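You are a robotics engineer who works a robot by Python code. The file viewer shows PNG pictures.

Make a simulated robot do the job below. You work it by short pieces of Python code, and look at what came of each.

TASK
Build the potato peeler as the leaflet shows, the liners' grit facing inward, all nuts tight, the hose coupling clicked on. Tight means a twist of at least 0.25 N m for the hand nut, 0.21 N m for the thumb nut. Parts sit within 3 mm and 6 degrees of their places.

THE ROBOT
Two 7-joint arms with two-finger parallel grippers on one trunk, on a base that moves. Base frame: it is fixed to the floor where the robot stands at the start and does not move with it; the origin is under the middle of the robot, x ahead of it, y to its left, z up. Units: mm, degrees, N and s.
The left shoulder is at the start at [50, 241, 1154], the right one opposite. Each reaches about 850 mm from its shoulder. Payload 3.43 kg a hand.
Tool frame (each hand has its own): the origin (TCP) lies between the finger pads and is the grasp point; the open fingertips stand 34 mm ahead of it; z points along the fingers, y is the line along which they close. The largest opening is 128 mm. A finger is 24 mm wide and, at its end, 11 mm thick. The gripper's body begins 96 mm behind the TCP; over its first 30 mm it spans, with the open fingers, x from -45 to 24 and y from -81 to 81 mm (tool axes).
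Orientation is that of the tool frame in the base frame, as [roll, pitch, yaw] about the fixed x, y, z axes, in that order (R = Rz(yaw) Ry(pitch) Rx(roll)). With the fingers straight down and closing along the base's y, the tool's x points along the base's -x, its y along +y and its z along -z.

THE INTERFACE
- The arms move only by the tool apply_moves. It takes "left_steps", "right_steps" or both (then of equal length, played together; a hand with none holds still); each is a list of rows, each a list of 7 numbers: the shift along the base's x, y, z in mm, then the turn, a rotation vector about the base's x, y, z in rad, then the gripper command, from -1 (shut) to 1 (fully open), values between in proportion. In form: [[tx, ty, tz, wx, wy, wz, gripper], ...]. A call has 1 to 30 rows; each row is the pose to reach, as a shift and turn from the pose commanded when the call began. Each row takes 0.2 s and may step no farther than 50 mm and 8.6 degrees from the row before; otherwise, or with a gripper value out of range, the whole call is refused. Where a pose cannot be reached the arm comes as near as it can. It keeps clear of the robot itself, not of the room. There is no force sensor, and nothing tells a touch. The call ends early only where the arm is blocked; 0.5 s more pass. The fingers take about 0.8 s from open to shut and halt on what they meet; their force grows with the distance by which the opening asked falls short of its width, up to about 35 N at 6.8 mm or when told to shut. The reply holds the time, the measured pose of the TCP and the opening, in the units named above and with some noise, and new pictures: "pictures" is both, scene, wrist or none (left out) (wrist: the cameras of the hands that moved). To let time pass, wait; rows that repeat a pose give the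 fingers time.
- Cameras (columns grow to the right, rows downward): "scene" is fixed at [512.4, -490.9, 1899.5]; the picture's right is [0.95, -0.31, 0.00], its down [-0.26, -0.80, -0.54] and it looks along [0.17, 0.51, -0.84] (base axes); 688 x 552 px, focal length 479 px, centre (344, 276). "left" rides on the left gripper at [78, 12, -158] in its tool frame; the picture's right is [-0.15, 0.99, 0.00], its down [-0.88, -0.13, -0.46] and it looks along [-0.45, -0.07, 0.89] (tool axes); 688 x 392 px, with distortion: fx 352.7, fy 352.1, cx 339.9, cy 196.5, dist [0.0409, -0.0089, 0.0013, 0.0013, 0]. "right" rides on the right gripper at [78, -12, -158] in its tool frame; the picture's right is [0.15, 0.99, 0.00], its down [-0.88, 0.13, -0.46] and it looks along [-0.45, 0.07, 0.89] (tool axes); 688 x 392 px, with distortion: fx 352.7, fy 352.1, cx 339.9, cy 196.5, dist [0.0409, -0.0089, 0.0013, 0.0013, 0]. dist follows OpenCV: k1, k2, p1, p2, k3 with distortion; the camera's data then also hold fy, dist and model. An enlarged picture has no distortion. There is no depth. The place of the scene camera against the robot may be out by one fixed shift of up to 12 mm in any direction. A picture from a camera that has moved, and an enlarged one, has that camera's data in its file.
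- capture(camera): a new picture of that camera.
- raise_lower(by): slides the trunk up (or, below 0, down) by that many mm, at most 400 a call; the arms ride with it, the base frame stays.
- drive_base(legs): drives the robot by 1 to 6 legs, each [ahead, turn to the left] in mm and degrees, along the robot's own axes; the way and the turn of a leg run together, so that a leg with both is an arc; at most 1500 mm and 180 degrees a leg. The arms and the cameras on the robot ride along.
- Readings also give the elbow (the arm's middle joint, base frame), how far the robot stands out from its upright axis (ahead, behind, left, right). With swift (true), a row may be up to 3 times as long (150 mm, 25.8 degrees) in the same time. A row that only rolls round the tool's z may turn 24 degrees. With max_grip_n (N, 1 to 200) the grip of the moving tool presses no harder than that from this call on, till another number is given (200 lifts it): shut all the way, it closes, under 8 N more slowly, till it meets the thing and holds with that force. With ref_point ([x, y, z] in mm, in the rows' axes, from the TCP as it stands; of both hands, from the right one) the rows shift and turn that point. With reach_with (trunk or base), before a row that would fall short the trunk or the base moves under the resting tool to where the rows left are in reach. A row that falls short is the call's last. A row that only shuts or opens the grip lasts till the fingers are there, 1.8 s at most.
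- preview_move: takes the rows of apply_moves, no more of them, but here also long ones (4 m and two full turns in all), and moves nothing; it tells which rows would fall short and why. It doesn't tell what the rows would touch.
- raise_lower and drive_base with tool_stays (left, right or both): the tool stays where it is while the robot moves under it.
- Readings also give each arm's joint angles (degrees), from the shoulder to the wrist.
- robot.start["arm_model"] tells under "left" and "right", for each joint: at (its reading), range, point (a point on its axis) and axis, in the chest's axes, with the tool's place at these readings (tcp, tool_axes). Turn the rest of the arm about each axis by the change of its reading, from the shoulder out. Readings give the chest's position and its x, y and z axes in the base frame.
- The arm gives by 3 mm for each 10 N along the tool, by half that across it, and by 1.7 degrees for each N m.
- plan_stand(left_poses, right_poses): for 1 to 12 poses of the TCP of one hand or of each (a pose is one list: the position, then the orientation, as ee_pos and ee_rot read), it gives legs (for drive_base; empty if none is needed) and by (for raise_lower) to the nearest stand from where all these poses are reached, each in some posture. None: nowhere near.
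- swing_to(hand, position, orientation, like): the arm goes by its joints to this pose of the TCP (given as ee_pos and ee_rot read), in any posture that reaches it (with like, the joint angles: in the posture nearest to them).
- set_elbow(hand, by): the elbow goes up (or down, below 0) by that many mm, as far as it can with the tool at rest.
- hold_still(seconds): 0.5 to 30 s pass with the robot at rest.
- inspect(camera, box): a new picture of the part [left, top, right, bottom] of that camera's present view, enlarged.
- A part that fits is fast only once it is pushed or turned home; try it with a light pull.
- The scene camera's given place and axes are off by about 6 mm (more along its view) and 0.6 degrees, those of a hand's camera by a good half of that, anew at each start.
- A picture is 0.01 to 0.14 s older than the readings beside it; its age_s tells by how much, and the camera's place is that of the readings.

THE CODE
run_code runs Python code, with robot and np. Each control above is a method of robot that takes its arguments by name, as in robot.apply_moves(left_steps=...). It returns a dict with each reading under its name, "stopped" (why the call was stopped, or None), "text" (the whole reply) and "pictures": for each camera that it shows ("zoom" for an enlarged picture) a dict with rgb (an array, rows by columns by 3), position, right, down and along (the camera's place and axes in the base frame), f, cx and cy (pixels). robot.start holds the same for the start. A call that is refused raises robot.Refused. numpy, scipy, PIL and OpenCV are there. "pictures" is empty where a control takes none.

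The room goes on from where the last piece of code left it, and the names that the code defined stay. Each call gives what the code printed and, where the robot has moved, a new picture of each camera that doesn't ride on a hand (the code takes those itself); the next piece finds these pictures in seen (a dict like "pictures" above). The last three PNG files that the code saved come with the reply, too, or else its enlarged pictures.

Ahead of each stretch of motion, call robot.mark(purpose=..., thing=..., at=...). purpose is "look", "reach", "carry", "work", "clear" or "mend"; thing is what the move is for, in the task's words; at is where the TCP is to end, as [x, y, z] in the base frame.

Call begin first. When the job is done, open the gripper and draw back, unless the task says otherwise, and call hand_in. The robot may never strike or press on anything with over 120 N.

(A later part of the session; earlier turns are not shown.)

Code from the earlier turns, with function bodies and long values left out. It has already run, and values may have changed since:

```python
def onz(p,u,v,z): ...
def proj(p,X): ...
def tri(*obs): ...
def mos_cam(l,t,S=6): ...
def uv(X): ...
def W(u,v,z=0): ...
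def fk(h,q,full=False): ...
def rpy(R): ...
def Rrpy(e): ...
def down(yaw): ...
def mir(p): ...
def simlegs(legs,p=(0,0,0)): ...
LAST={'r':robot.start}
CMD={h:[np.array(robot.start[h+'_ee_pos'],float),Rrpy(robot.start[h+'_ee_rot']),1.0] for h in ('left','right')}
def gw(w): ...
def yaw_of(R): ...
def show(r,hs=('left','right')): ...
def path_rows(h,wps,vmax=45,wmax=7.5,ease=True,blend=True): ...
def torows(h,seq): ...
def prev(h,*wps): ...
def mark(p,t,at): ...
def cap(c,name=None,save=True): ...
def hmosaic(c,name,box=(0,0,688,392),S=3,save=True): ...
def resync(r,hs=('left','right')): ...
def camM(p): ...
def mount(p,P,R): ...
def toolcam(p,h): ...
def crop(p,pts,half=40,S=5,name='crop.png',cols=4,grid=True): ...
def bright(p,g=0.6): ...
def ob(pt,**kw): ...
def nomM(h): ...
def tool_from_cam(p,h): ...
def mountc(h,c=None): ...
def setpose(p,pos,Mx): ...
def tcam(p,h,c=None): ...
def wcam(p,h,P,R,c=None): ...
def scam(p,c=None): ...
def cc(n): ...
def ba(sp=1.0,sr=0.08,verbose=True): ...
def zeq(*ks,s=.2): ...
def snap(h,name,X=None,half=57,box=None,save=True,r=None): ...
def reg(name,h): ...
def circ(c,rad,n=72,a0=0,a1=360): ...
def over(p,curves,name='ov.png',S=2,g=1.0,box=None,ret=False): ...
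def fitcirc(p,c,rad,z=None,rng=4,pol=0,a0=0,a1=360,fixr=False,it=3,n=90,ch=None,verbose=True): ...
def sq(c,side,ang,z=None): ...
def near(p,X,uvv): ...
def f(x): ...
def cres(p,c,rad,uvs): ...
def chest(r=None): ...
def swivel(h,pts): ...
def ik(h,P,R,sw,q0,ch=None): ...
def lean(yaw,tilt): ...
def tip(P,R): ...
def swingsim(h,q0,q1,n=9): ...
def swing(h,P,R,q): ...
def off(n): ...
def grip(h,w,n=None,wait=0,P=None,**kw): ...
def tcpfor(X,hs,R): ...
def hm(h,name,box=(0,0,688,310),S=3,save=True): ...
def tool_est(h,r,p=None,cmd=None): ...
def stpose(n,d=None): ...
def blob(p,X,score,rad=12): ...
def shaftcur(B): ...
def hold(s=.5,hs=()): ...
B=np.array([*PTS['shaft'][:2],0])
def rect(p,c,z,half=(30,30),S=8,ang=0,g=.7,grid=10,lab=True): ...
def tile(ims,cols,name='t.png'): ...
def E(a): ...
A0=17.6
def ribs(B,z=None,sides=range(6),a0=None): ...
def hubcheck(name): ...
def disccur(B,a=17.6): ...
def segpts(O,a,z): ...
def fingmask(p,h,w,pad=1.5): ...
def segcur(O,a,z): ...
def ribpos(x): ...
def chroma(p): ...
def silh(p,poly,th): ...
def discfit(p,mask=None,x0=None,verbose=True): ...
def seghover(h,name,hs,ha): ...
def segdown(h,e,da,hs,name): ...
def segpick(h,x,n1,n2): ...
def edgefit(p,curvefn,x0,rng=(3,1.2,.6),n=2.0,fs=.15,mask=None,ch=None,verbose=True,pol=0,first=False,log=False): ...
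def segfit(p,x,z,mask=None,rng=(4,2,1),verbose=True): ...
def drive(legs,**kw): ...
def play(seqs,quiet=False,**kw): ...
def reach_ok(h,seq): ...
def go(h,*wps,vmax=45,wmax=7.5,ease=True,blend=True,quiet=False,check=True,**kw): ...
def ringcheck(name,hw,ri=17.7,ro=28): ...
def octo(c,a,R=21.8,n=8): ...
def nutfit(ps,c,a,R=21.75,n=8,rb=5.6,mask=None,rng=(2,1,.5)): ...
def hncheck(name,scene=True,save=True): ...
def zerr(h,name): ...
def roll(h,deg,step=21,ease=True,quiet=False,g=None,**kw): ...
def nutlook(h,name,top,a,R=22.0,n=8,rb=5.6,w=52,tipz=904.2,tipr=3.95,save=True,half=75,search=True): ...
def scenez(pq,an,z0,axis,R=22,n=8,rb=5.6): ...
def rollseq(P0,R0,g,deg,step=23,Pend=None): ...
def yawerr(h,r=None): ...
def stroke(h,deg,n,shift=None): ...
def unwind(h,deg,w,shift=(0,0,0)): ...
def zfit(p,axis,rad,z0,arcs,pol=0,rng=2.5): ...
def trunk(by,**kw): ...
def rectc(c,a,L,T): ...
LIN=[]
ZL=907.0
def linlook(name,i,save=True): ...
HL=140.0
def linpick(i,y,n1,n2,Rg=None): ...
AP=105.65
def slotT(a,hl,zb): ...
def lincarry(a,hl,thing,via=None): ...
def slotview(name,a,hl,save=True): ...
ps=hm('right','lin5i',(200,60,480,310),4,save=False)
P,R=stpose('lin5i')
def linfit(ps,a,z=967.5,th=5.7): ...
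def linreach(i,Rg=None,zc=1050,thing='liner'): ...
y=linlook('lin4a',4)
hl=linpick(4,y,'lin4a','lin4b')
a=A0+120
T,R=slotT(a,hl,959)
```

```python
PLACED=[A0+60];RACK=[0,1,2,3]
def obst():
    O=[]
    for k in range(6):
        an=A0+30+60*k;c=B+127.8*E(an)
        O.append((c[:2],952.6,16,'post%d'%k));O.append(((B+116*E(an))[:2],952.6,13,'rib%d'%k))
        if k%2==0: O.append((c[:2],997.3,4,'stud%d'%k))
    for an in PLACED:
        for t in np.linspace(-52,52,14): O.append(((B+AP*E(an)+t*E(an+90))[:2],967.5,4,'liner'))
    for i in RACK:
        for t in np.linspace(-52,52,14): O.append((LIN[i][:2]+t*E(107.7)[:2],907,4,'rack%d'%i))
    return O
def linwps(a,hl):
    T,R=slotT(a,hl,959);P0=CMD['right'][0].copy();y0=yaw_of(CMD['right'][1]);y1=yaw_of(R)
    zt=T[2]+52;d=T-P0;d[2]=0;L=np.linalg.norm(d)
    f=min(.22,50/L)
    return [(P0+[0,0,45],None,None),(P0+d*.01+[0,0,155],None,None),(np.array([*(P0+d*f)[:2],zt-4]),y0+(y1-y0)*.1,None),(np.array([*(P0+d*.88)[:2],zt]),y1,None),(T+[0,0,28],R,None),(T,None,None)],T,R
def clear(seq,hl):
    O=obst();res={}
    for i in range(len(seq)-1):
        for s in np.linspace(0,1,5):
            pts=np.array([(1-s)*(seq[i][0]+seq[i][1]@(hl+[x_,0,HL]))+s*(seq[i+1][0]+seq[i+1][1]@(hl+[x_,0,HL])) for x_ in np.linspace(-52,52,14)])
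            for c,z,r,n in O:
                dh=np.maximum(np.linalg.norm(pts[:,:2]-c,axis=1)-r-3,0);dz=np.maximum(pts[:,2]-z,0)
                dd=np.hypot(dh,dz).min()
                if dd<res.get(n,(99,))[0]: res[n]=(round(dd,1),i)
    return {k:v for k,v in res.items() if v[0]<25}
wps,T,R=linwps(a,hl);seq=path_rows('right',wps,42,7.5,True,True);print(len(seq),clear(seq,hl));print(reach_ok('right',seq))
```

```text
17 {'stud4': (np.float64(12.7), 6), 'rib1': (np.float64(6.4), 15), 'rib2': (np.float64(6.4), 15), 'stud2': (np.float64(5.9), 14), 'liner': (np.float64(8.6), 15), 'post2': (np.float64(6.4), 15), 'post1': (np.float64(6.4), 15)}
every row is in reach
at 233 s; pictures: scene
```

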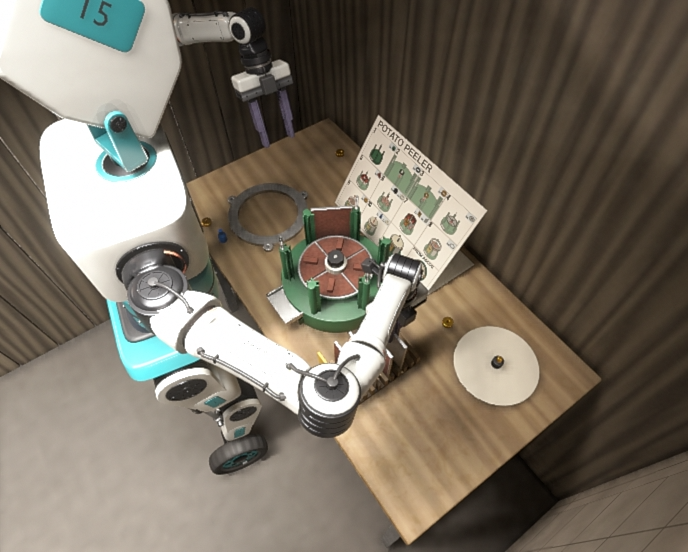

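```python
mark('carry','liner',T-[0,0,132])
go('right',*wps,vmax=42)
def slotrep(name,a,hl,save=True):
    ps,P,R=slotview(name,a,hl,save)
    c=P+R@(hl+[0,0,HL])-B;e=np.array([c[:2]@E(a)[:2]-AP,c[:2]@E(a+90)[:2]])
    print('bottom z %.1f'%c[2],'rad,tan err',e,off(name));return e
e=slotrep('lin4c',a,hl)
```

```text
right pos [ 622.8  250.3 1106. ] err [-0.2  2.2  1.5] yaw -132.4 rerr [ 0.29 -0.13  0.  ] w 6.4 q [116.6  12.7 -95.4 102.6 -64.6  85.   47.3] chestz 1220.7 t 237.0
bottom z 960.0 rad,tan err [ 2.  -2.1] (array([-0.4,  2. ,  1. ]), array([ 0.3, -0.1, -0. ]))
at 237 s; pictures: scene, lin4c.png
```

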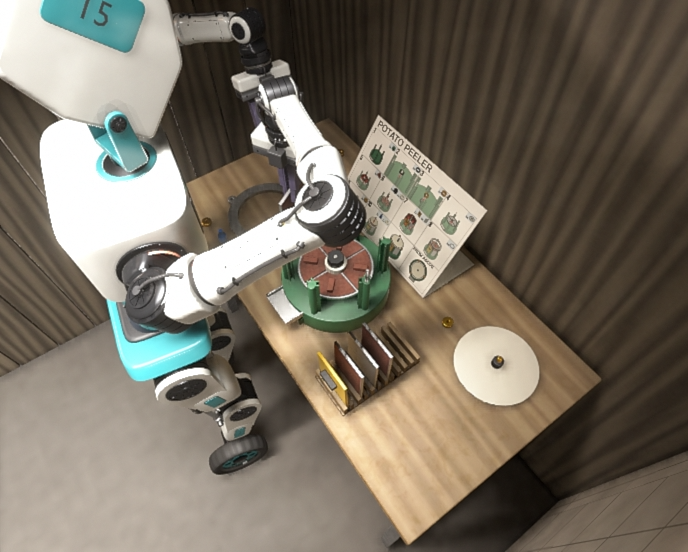

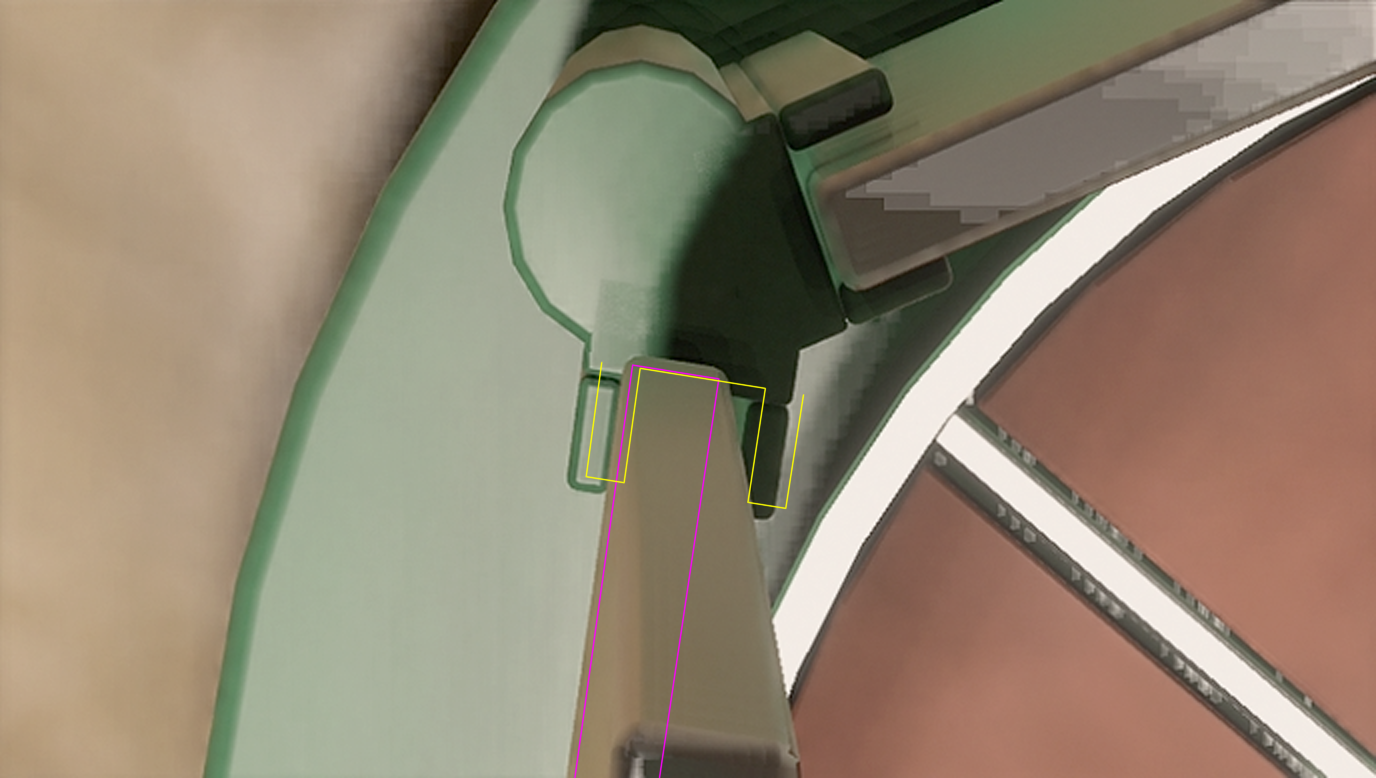

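```python
P0=CMD['right'][0].copy()
go('right',(P0-.95*E(a)+2.8*E(a+90)-[0,0,4.5],None,None))
e=slotrep('lin4d',a,hl)
```

```text
right pos [ 621.   247.9 1101.7] err [-0.9  2.5  1.7] yaw -132.3 rerr [ 0.22 -0.06  0.1 ] w 6.4 q [117.2  13.1 -96.5 103.5 -64.3  83.9  47.1] chestz 1220.6 t 237.5
bottom z 956.0 rad,tan err [1.2 1.8] (array([-1. ,  1.5,  1.5]), array([ 0.2, -0.1,  0. ]))
at 238 s; pictures: scene, lin4d.png
```

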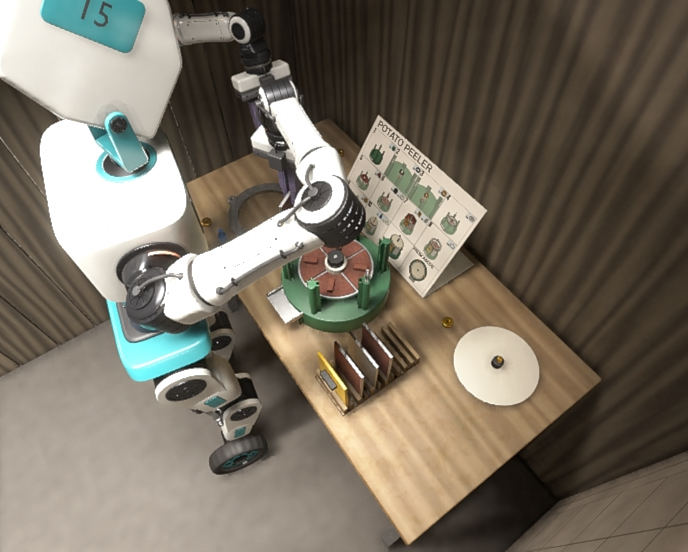

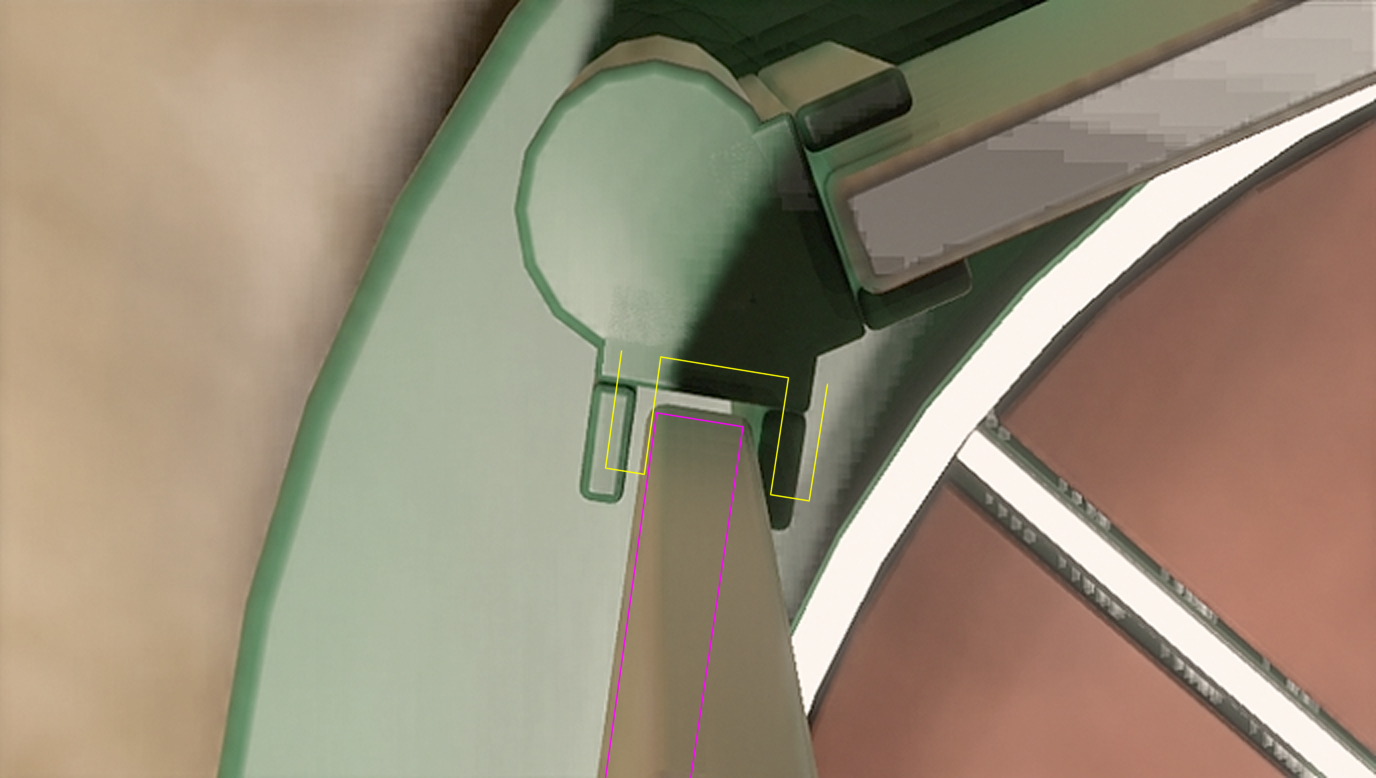

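```python
def linenter(name,dz=11,corr=(0,0),save=True):
    P0=CMD['right'][0].copy();z0=np.array(LAST['r']['right_ee_pos'])[2]-P0[2]
    go('right',(P0+corr[0]*E(a)+corr[1]*E(a+90)-[0,0,dz],None,None),vmax=7)
    e=slotrep(name,a,hl,save);return off(name)
d,dr=linenter('lin4e')
```

```text
right pos [ 621.5  247.6 1089.5] err [-0.4  2.2  0.5] yaw -132.3 rerr [0.28 0.01 0.1 ] w 6.4 q [116.2  13.  -97.3 104.2 -65.5  82.8  47.6] chestz 1220.6 t 238.4
bottom z 944.7 rad,tan err [1.2 1.1] (array([-0.5,  2. ,  1.2]), array([ 0.3, -0. ,  0.1]))
at 238 s; pictures: scene, lin4e.png
```

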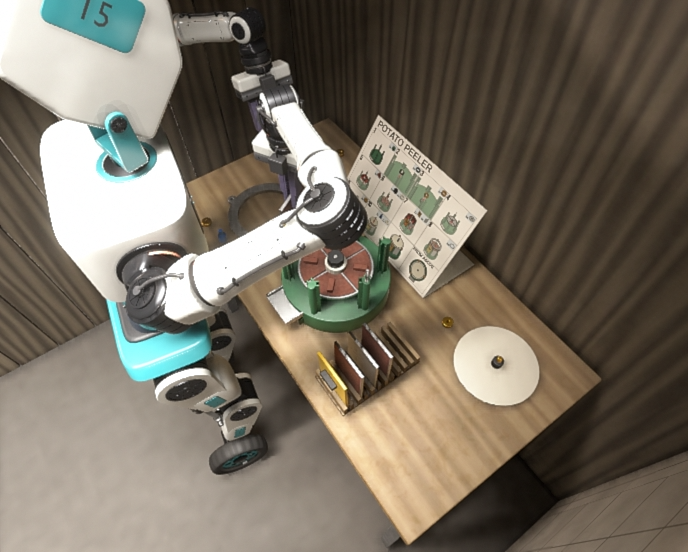

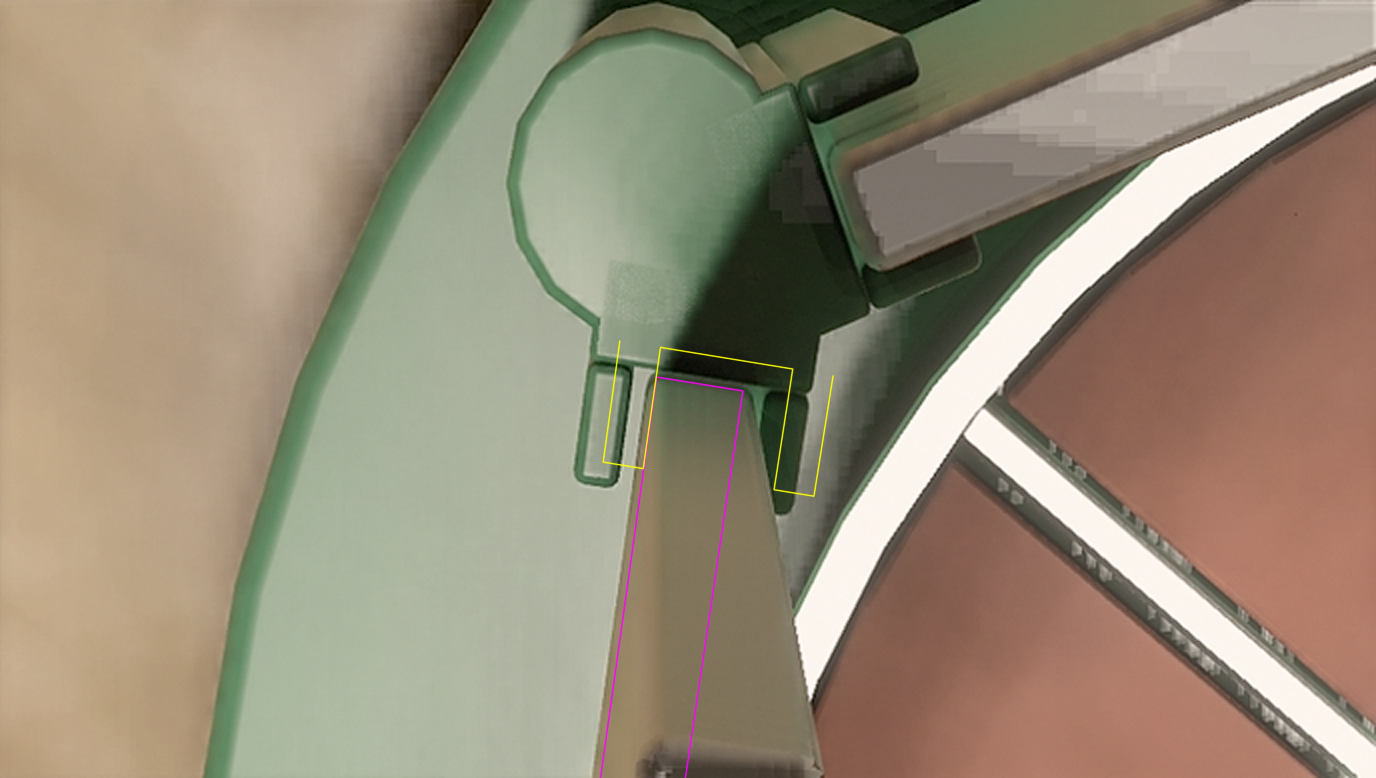

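```python
ZLT=966.5
def linseat(name,dz=-1.2):
    Pd=CMD['right'][0].copy();Pd[2]=ZLT+hl[2]+dz
    go('right',(Pd+[0,0,12],None,None),(Pd,None,None),vmax=25)
    ps=hm('right',name,(200,60,480,310),4,save=False)
    P,R=stpose(name);print('top z',(P+R@hl)[2],off(name))
    Lt=np.array([P+R@(hl+[x_,y_,0]) for x_,y_ in[(-52,2.85),(52,2.85),(52,-2.85),(-52,-2.85),(-52,2.85)]])
    over(ps,[Lt]+ribs(B,sides=[int(round((a-A0)/60))%6]),S=1,g=.7,name=name+'.png')
linseat('lin4f')
```

```text
right pos [622.  248.6 971. ] err [0.1 3.2 0.2] yaw -132.3 rerr [ 0.29 -0.13  0.1 ] w 6.4 q [ 105.5   10.7 -107.5  107.6  -79.4   71.7   52.4] chestz 1220.8 t 239.9
top z 966.4768779296436 (array([-0.6,  2.3,  1.2]), array([ 0.3, -0.1,  0.1]))
at 240 s; pictures: scene, lin4f.png
```

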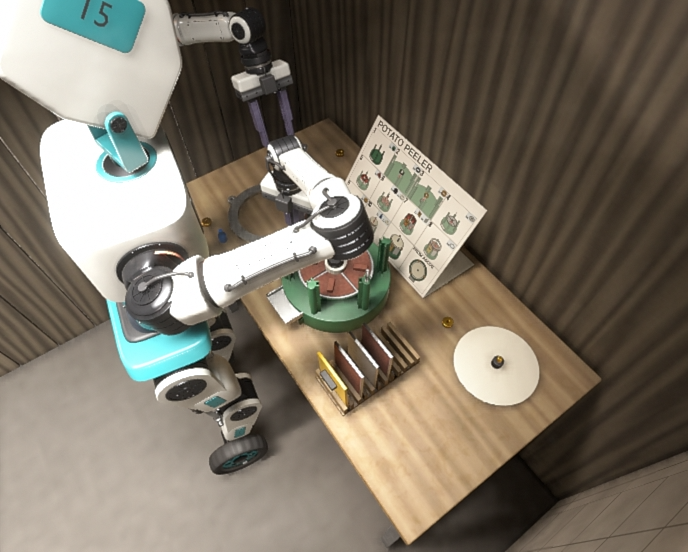

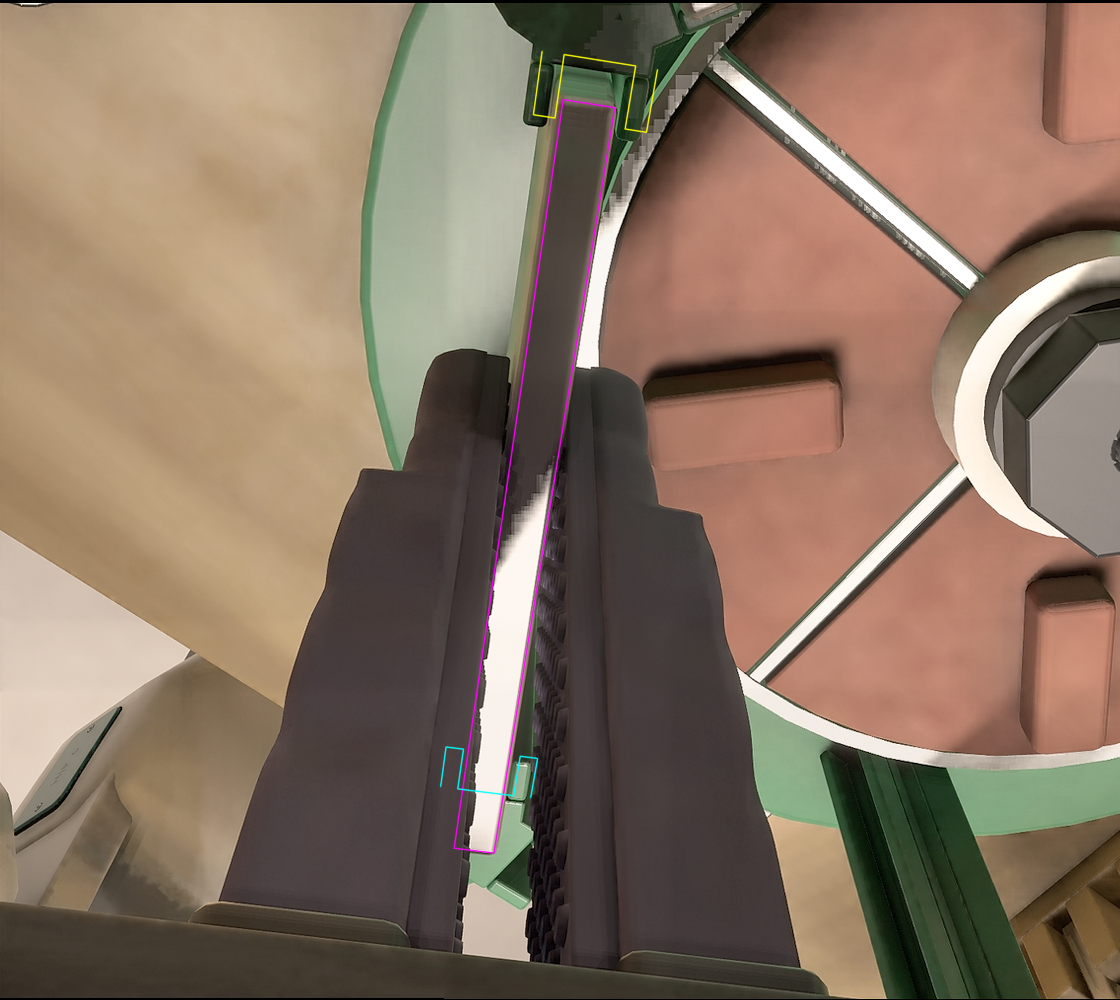

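```python
mark('clear','liner',CMD['right'][0]+[0,0,70])
grip('right',22,quiet=True)
ps=hm('right','lin4g',(200,60,480,310),4,save=False);y=linfit(ps,a,ZLT)
PLACED.append(a)
linreach(3)
y=linlook('lin3a',3);print(y,LIN[3],off('lin3a'))
```

```text
fit [620.65, 248.17, 138.27] mad 0.21 n 137 / 144
rad 107.46890634108972 tan 1.4252825593573066 ang 0.6743960494902694
right pos [720.4 -72.9 959.2] err [-2.1 -0.   1.2] yaw -72.3 rerr [ 0.13 -0.06 -0.17] w 21.8 q [ 102.9   66.4 -110.5  112.4  -88.5   80.   -55.6] chestz 1220.4 t 243.8
fit [721.1, -74.52, 17.6] mad 0.08 n 116 / 144
[721.1 -74.5  17.6] [722.5 -72.9  17.9 104.1   5.7] (array([-2.1, -0.4,  1. ]), array([ 0. , -0.1, -0.1]))
at 244 s; pictures: scene, lin3a.png
```

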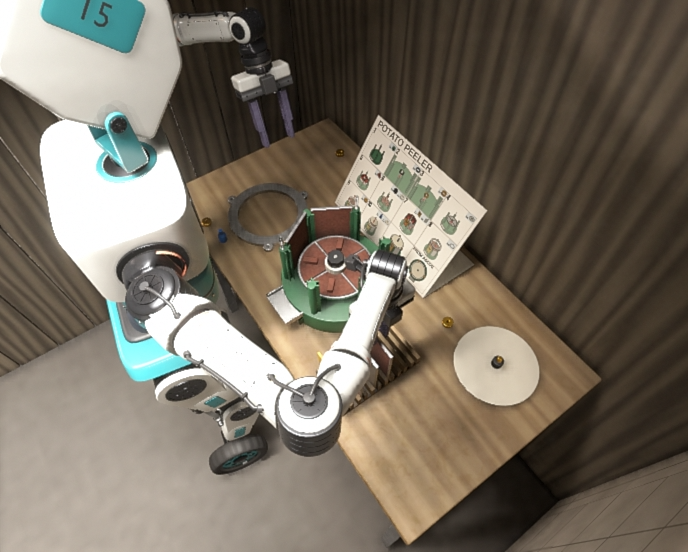

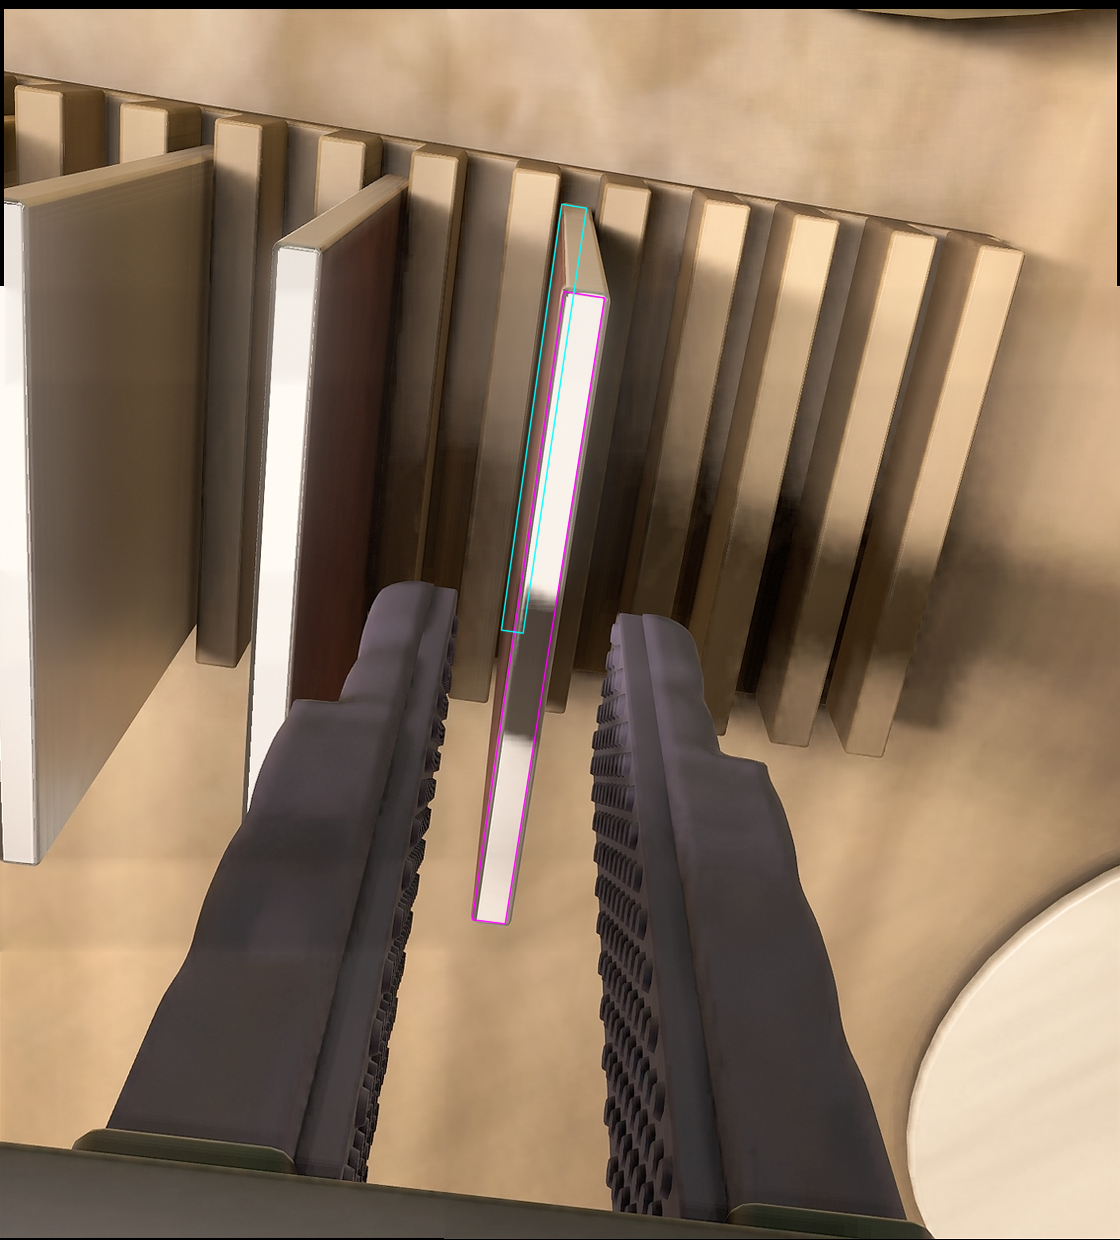

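```python
y[2]=17.7
hl=linpick(3,y,'lin3a','lin3b');RACK.remove(3)
a=A0
wps,T,R=linwps(a,hl);print(T,yaw_of(R), 'grit dir', R@(CMD['right'][1].T@E(197.7)), 'inward',-E(a))
seq=path_rows('right',wps,42,7.5,True,True);print(len(seq),clear(seq,hl));print(reach_ok('right',seq));print(uv(T))
```

```text
right pos [720.8 -73.1 913.9] err [-2.   1.1  0.9] yaw -72.3 rerr [ 0.32 -0.   -0.14] w 6.5 q [  97.2   65.2 -112.3  110.8  -92.7   74.2  -55.1] chestz 1220.4 t 245.7
fit [721.57, -74.04, 17.99] mad 0.11 n 56 / 144
top centre in tool [-0.8  0.2  6.8] ang 0.30631629428890506 (array([-1.6,  0.8,  0.8]), array([ 0.2,  0. , -0.2]))
[ 801.3  209.4 1105.8] -72.40000000000002 grit dir [-1.  -0.3 -0. ] inward [-1.  -0.3 -0. ]
15 {'stud4': (np.float64(11.5), 7), 'rib5': (np.float64(6.4), 13), 'post5': (np.float64(6.4), 13), 'rib0': (np.float64(6.4), 13), 'stud0': (np.float64(5.9), 12), 'post0': (np.float64(6.4), 13), 'liner': (np.float64(8.6), 13)}
every row is in reach
[827.5 -34. ]
at 246 s; pictures: scene, lin3b.png
```

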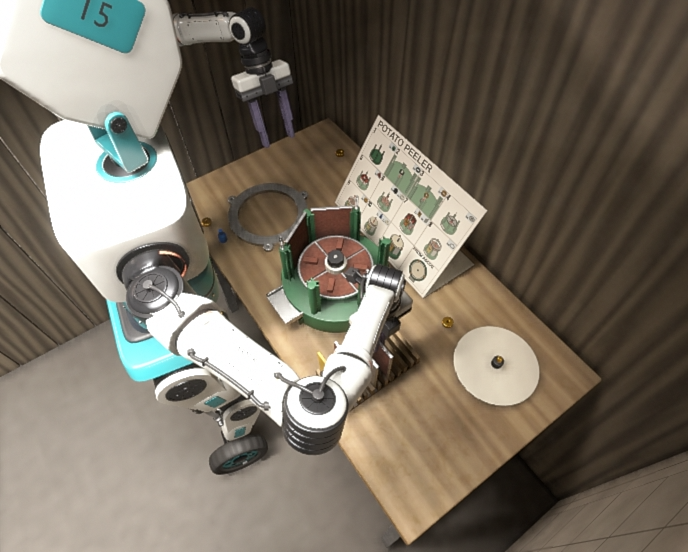

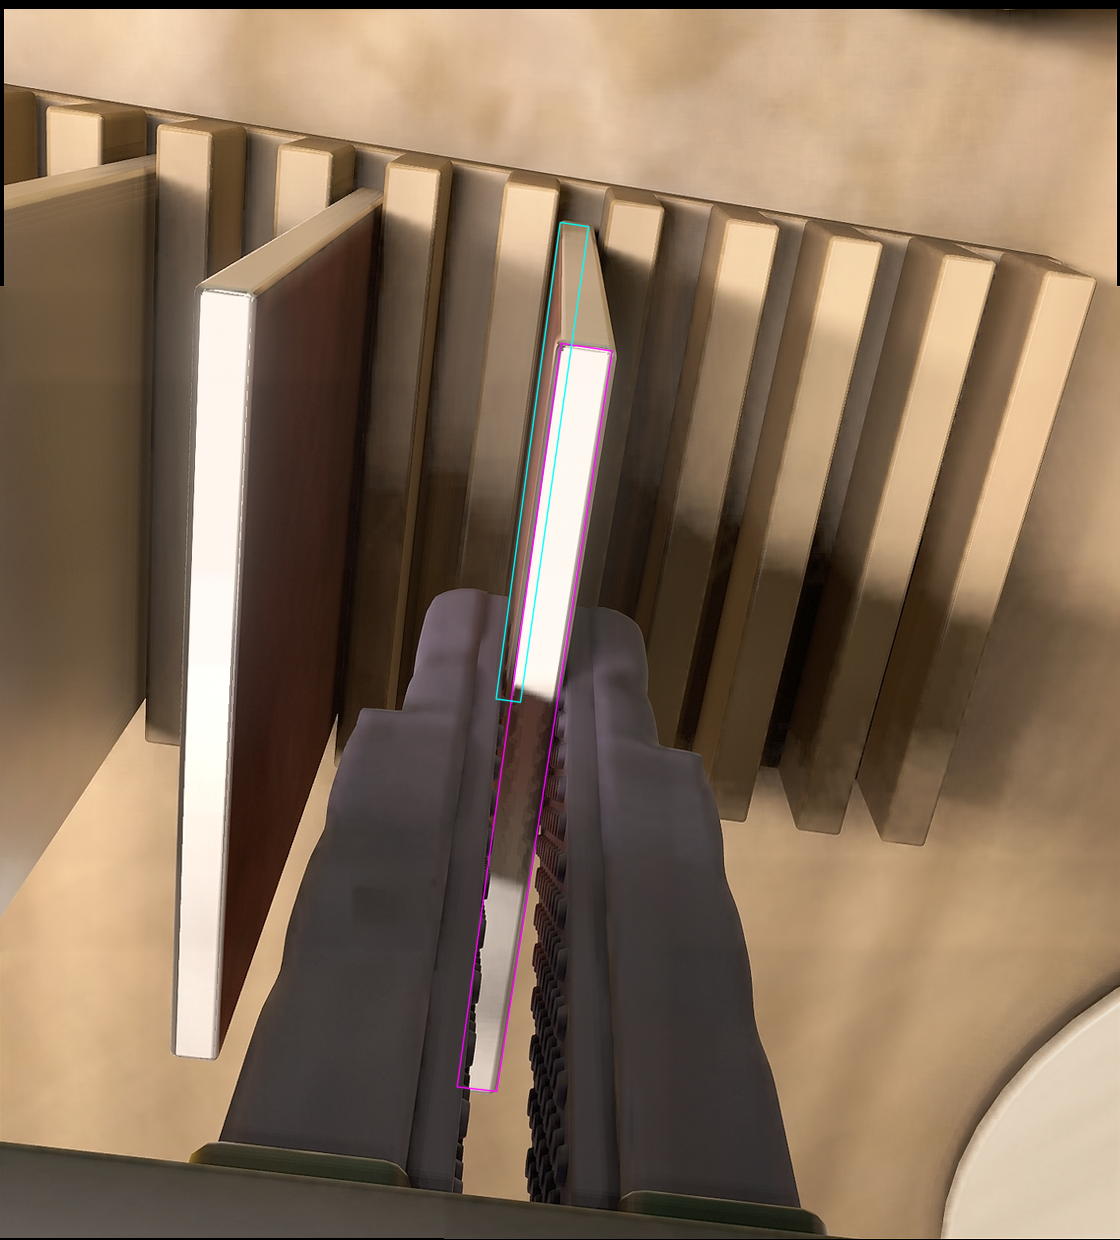

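```python
mark('carry','liner',T-[0,0,132])
go('right',*wps,vmax=42)
e=slotrep('lin3c',a,hl)
```

```text
right pos [ 800.9  212.4 1103.9] err [-0.4  3.  -1.9] yaw -72.2 rerr [0.29 0.09 0.2 ] w 6.5 q [109.1  11.9 -98.5  67.9 -71.   93.  -45.4] chestz 1220.6 t 249.3
bottom z 957.7 rad,tan err [0.  2.8] (array([-0.6,  2.3, -1.3]), array([0.2, 0.1, 0.2]))
at 249 s; pictures: scene, lin3c.png
```

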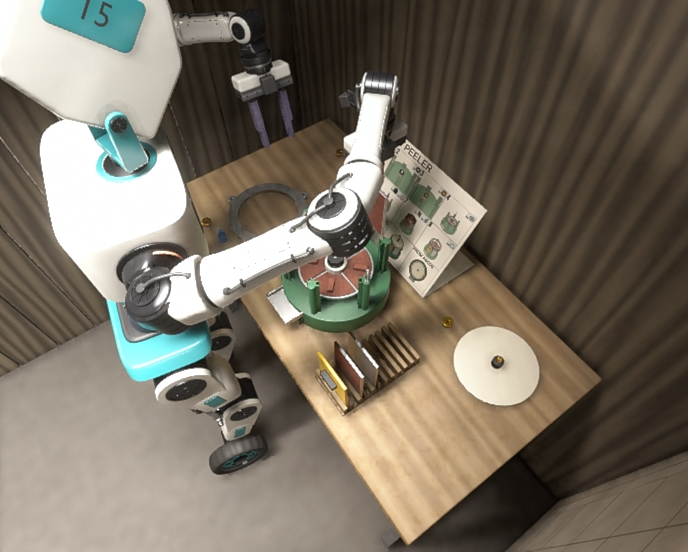

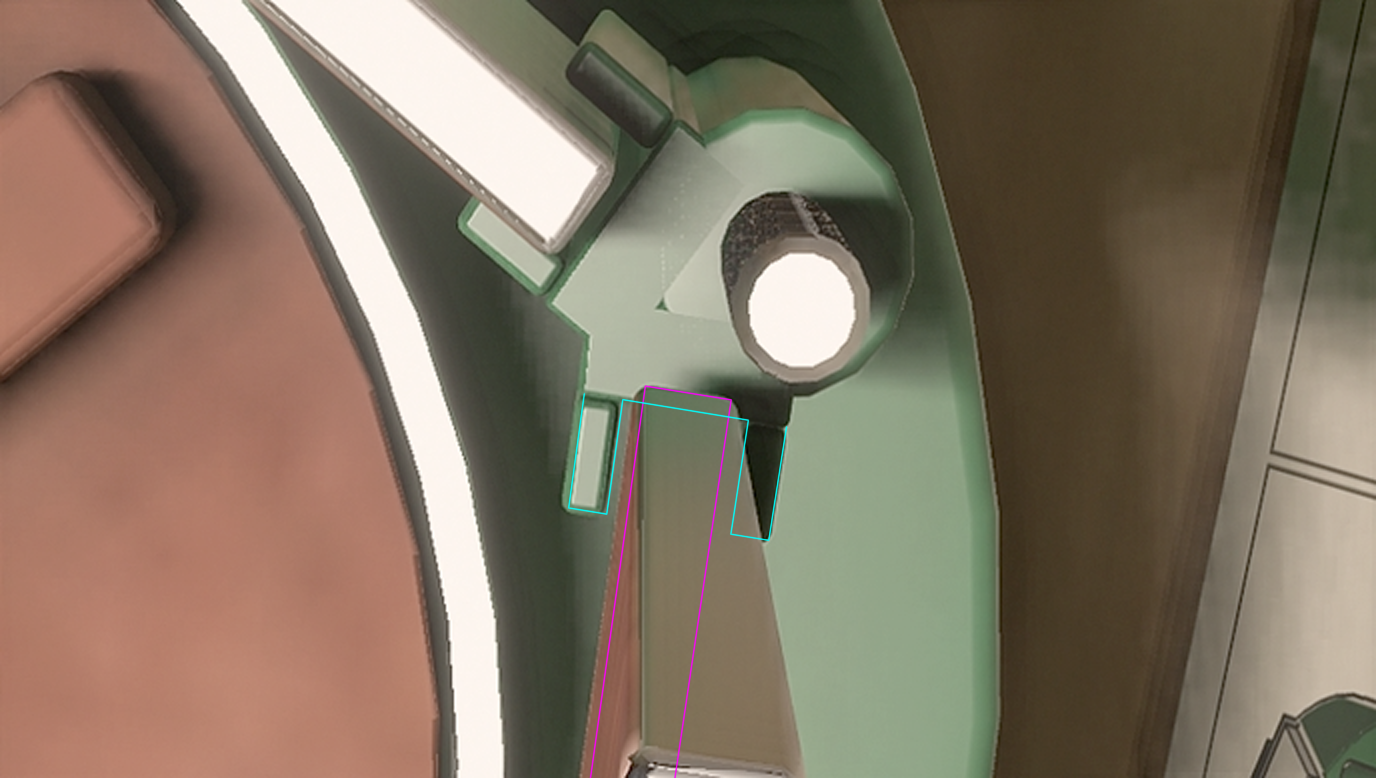

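```python
P0=CMD['right'][0].copy()
go('right',(P0-2.7*E(a+90)-[0,0,2.5],None,None))
e=slotrep('lin3d',a,hl)
```

```text
right pos [ 803.2  209.5 1102.6] err [ 1.1  2.7 -0.7] yaw -72.3 rerr [ 0.32 -0.    0.1 ] w 6.5 q [108.9  12.3 -98.6  68.  -71.1  92.8 -45.6] chestz 1220.6 t 249.8
bottom z 956.2 rad,tan err [ 1.4 -0.3] (array([ 0.6,  2.1, -0.3]), array([0.2, 0. , 0.1]))
at 250 s; pictures: scene, lin3d.png
```

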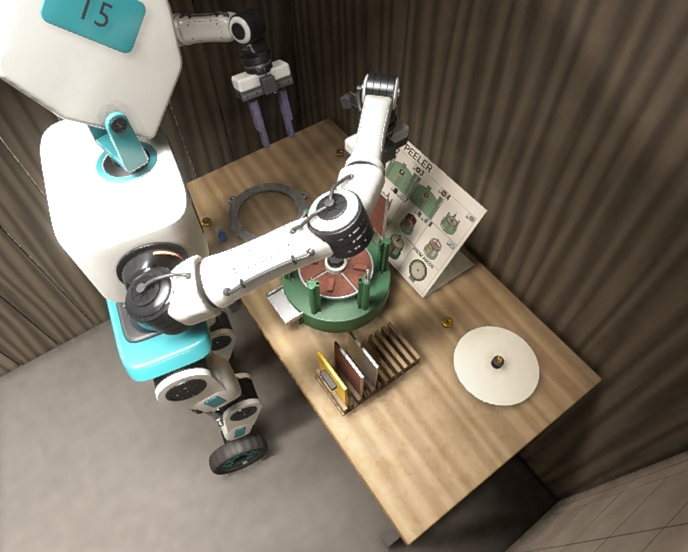

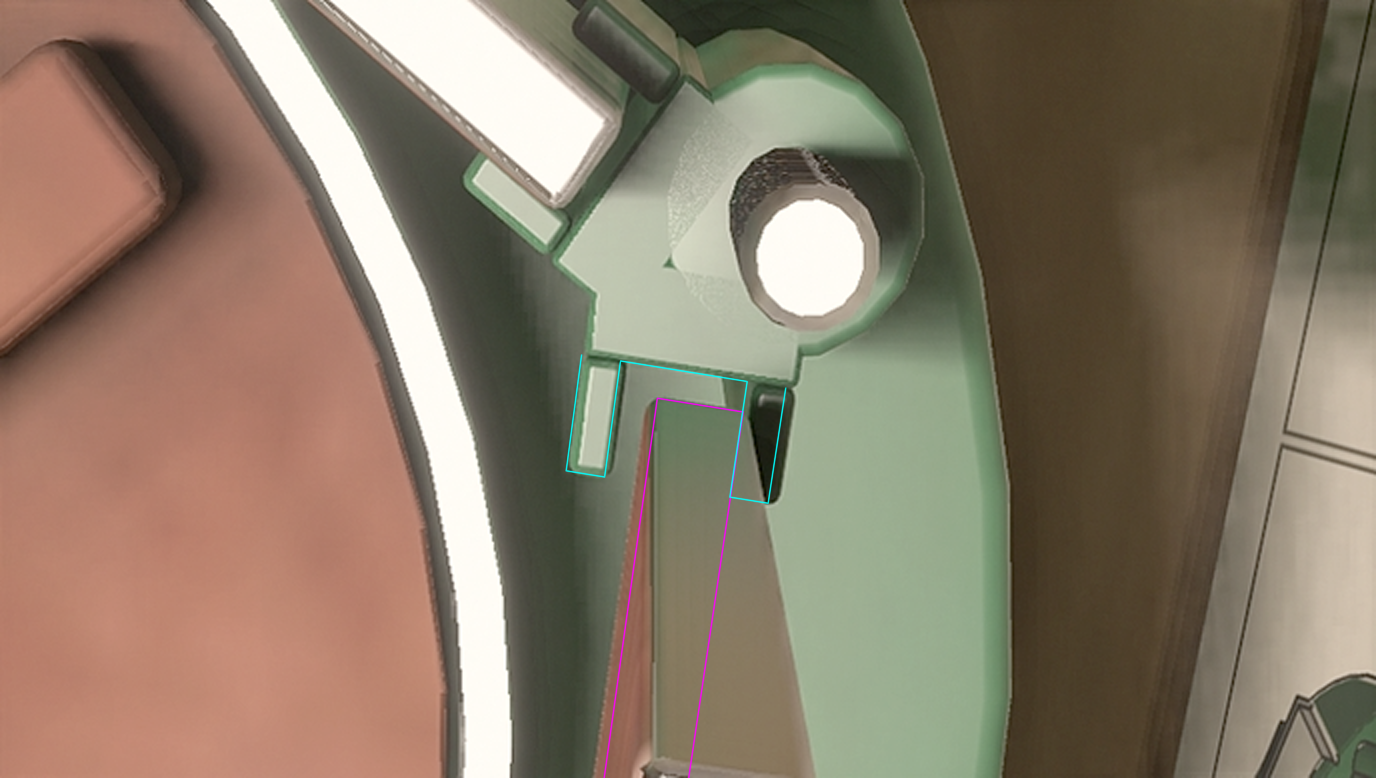

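```python
def linenter(name,dz=11,corr=(0,0),save=True):
    P0=CMD['right'][0].copy();c=corr[0]*E(a)+corr[1]*E(a+90);R0=CMD['right'][1];g=CMD['right'][2]
    seq=[(P0+c-[0,0,z],R0,g) for z in (1.5,4.5,8,dz)]
    play({'right':seq})
    e=slotrep(name,a,hl,save);return off(name)
d,dr=linenter('lin3e',corr=(-.5,.4))
```

```text
right pos [ 801.4  209.  1090.7] err [-0.1  1.9 -1.6] yaw -72.3 rerr [0.29 0.09 0.1 ] w 6.5 q [107.9  12.6 -99.   68.9 -71.8  91.7 -45.3] chestz 1220.6 t 250.9
bottom z 945.0 rad,tan err [ 0.3 -0.6] (array([ 0.5,  1.4, -0.5]), array([0.2, 0.1, 0.1]))
at 251 s; pictures: scene, lin3e.png
```

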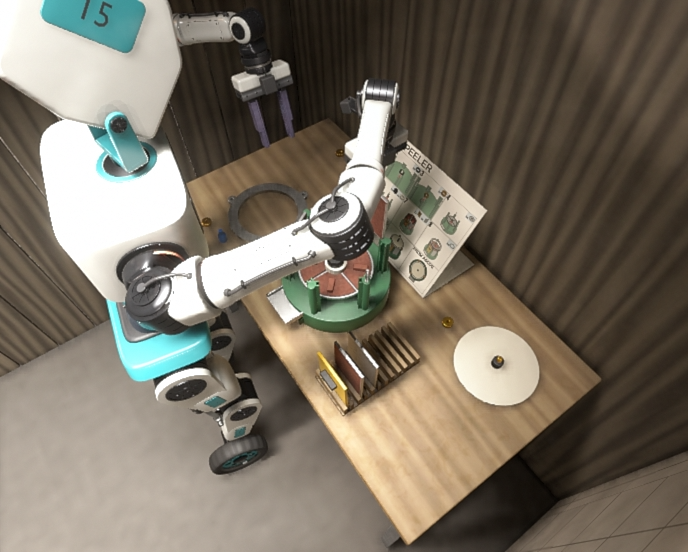

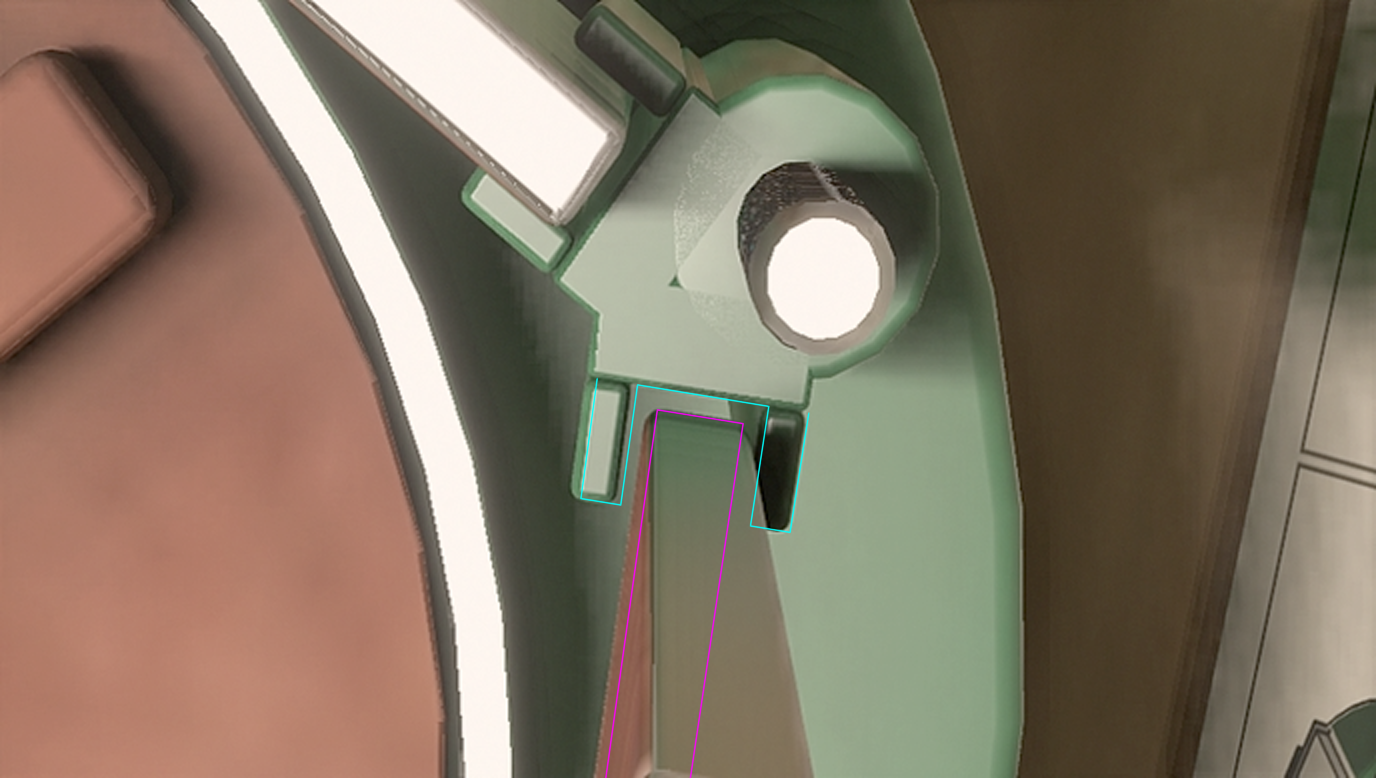

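```python
linseat('lin3f',dz=-.5)
```

```text
right pos [800.1 206.8 973.7] err [-1.4 -0.3  0.9] yaw -72.3 rerr [ 0.32 -0.    0.1 ] w 6.5 q [  98.    13.4 -105.3   73.3  -78.5   79.5  -42.7] chestz 1222.8 t 252.5
top z 967.030723415783 (array([-0.8,  0.2,  1. ]), array([0.1, 0. , 0.1]))
at 252 s; pictures: scene, lin3f.png
```

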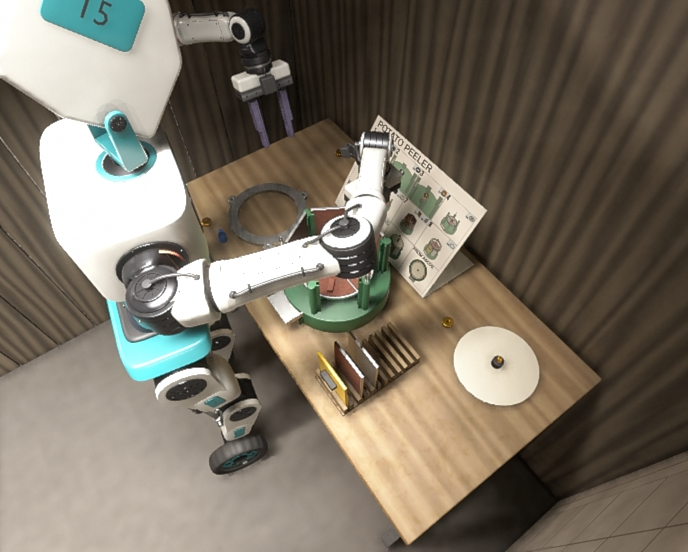

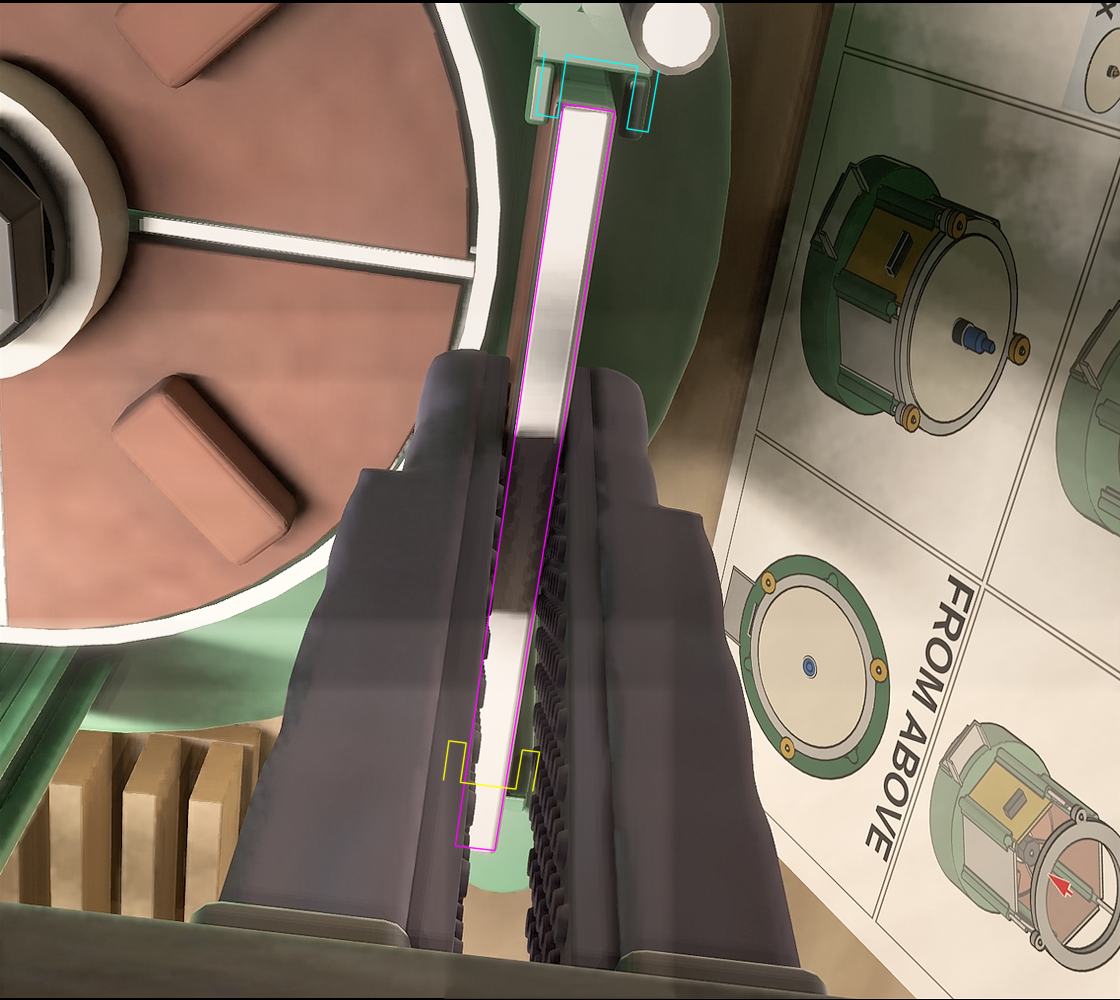

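```python
mark('clear','liner',CMD['right'][0]+[0,0,70])
grip('right',22,quiet=True)
ps=hm('right','lin3g',(200,60,480,310),4,save=False);y=linfit(ps,a,ZLT)
PLACED.append(a)
def tipclear(seq,w=22):
    O=obst();res={}
    for i in range(len(seq)-1):
        for s in np.linspace(0,1,5):
            pts=np.array([(1-s)*(seq[i][0]+seq[i][1]@v)+s*(seq[i+1][0]+seq[i+1][1]@v) for v in [np.array([x_,y_,34]) for x_ in(-12,0,12) for y_ in(-w/2-11,-w/2,w/2,w/2+11)]])
            for c,z,r,n in O:
                dh=np.maximum(np.linalg.norm(pts[:,:2]-c,axis=1)-r,0);dz=np.maximum(pts[:,2]-z,0)
                dd=np.hypot(dh,dz).min()
                if dd<res.get(n,(99,))[0]: res[n]=(round(float(dd),1),i)
    return {k:v for k,v in res.items() if v[0]<25}
def reachwps(i,Rg=None,zc=1050):
    P0=CMD['right'][0].copy();y0=yaw_of(CMD['right'][1]);y1=LIN[i][2]-90
    Pg=np.array([LIN[i][0],LIN[i][1],ZL+6]);d=Pg-P0;d[2]=0
    return [(P0+[0,0,42],None,None),(np.array([*(P0+d*.12)[:2],zc]),y0+(y1-y0)*.1,None),(np.array([*(P0+d*.8)[:2],zc-4]),y0+(y1-y0)*.85,None),(Pg+[0,0,85],y1 if Rg is None else Rg,22),(Pg+[0,0,45],None,22)],Pg
wps,Pg=reachwps(2);cl=tipclear(path_rows('right',wps,45,7.5,True,True));print(cl)
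if all(v[0]>8 for k,v in cl.items() if k!='liner'):
    mark('reach','liner',Pg);go('right',*wps)
    y=linlook('lin2a',2);print(y,LIN[2],off('lin2a'))
```

```text
fit [800.18, 208.69, 17.77] mad 0.18 n 128 / 144
rad 104.22005991739013 tan 0.44512805494198027 ang 0.16679006020761378
{'liner': (5.8, 0), 'stud4': (17.0, 4), 'rack2': (18.4, 9), 'rack1': (22.0, 9)}
right pos [684.7 -86.4 956.3] err [ 0.3 -1.6 -1.7] yaw -72.3 rerr [ 0.29  0.09 -0.1 ] w 21.3 q [ 104.5   73.  -112.   120.2  -90.3   80.9  -54.1] chestz 1220.2 t 255.8
fit [684.92, -85.88, 17.94] mad 0.16 n 134 / 144
[684.9 -85.9  17.9] [684.4 -84.8  17.8 104.3   5.7] (array([ 0.9, -1.4, -1.5]), array([ 0.1,  0.1, -0.1]))
at 256 s; pictures: scene, lin2a.png
```

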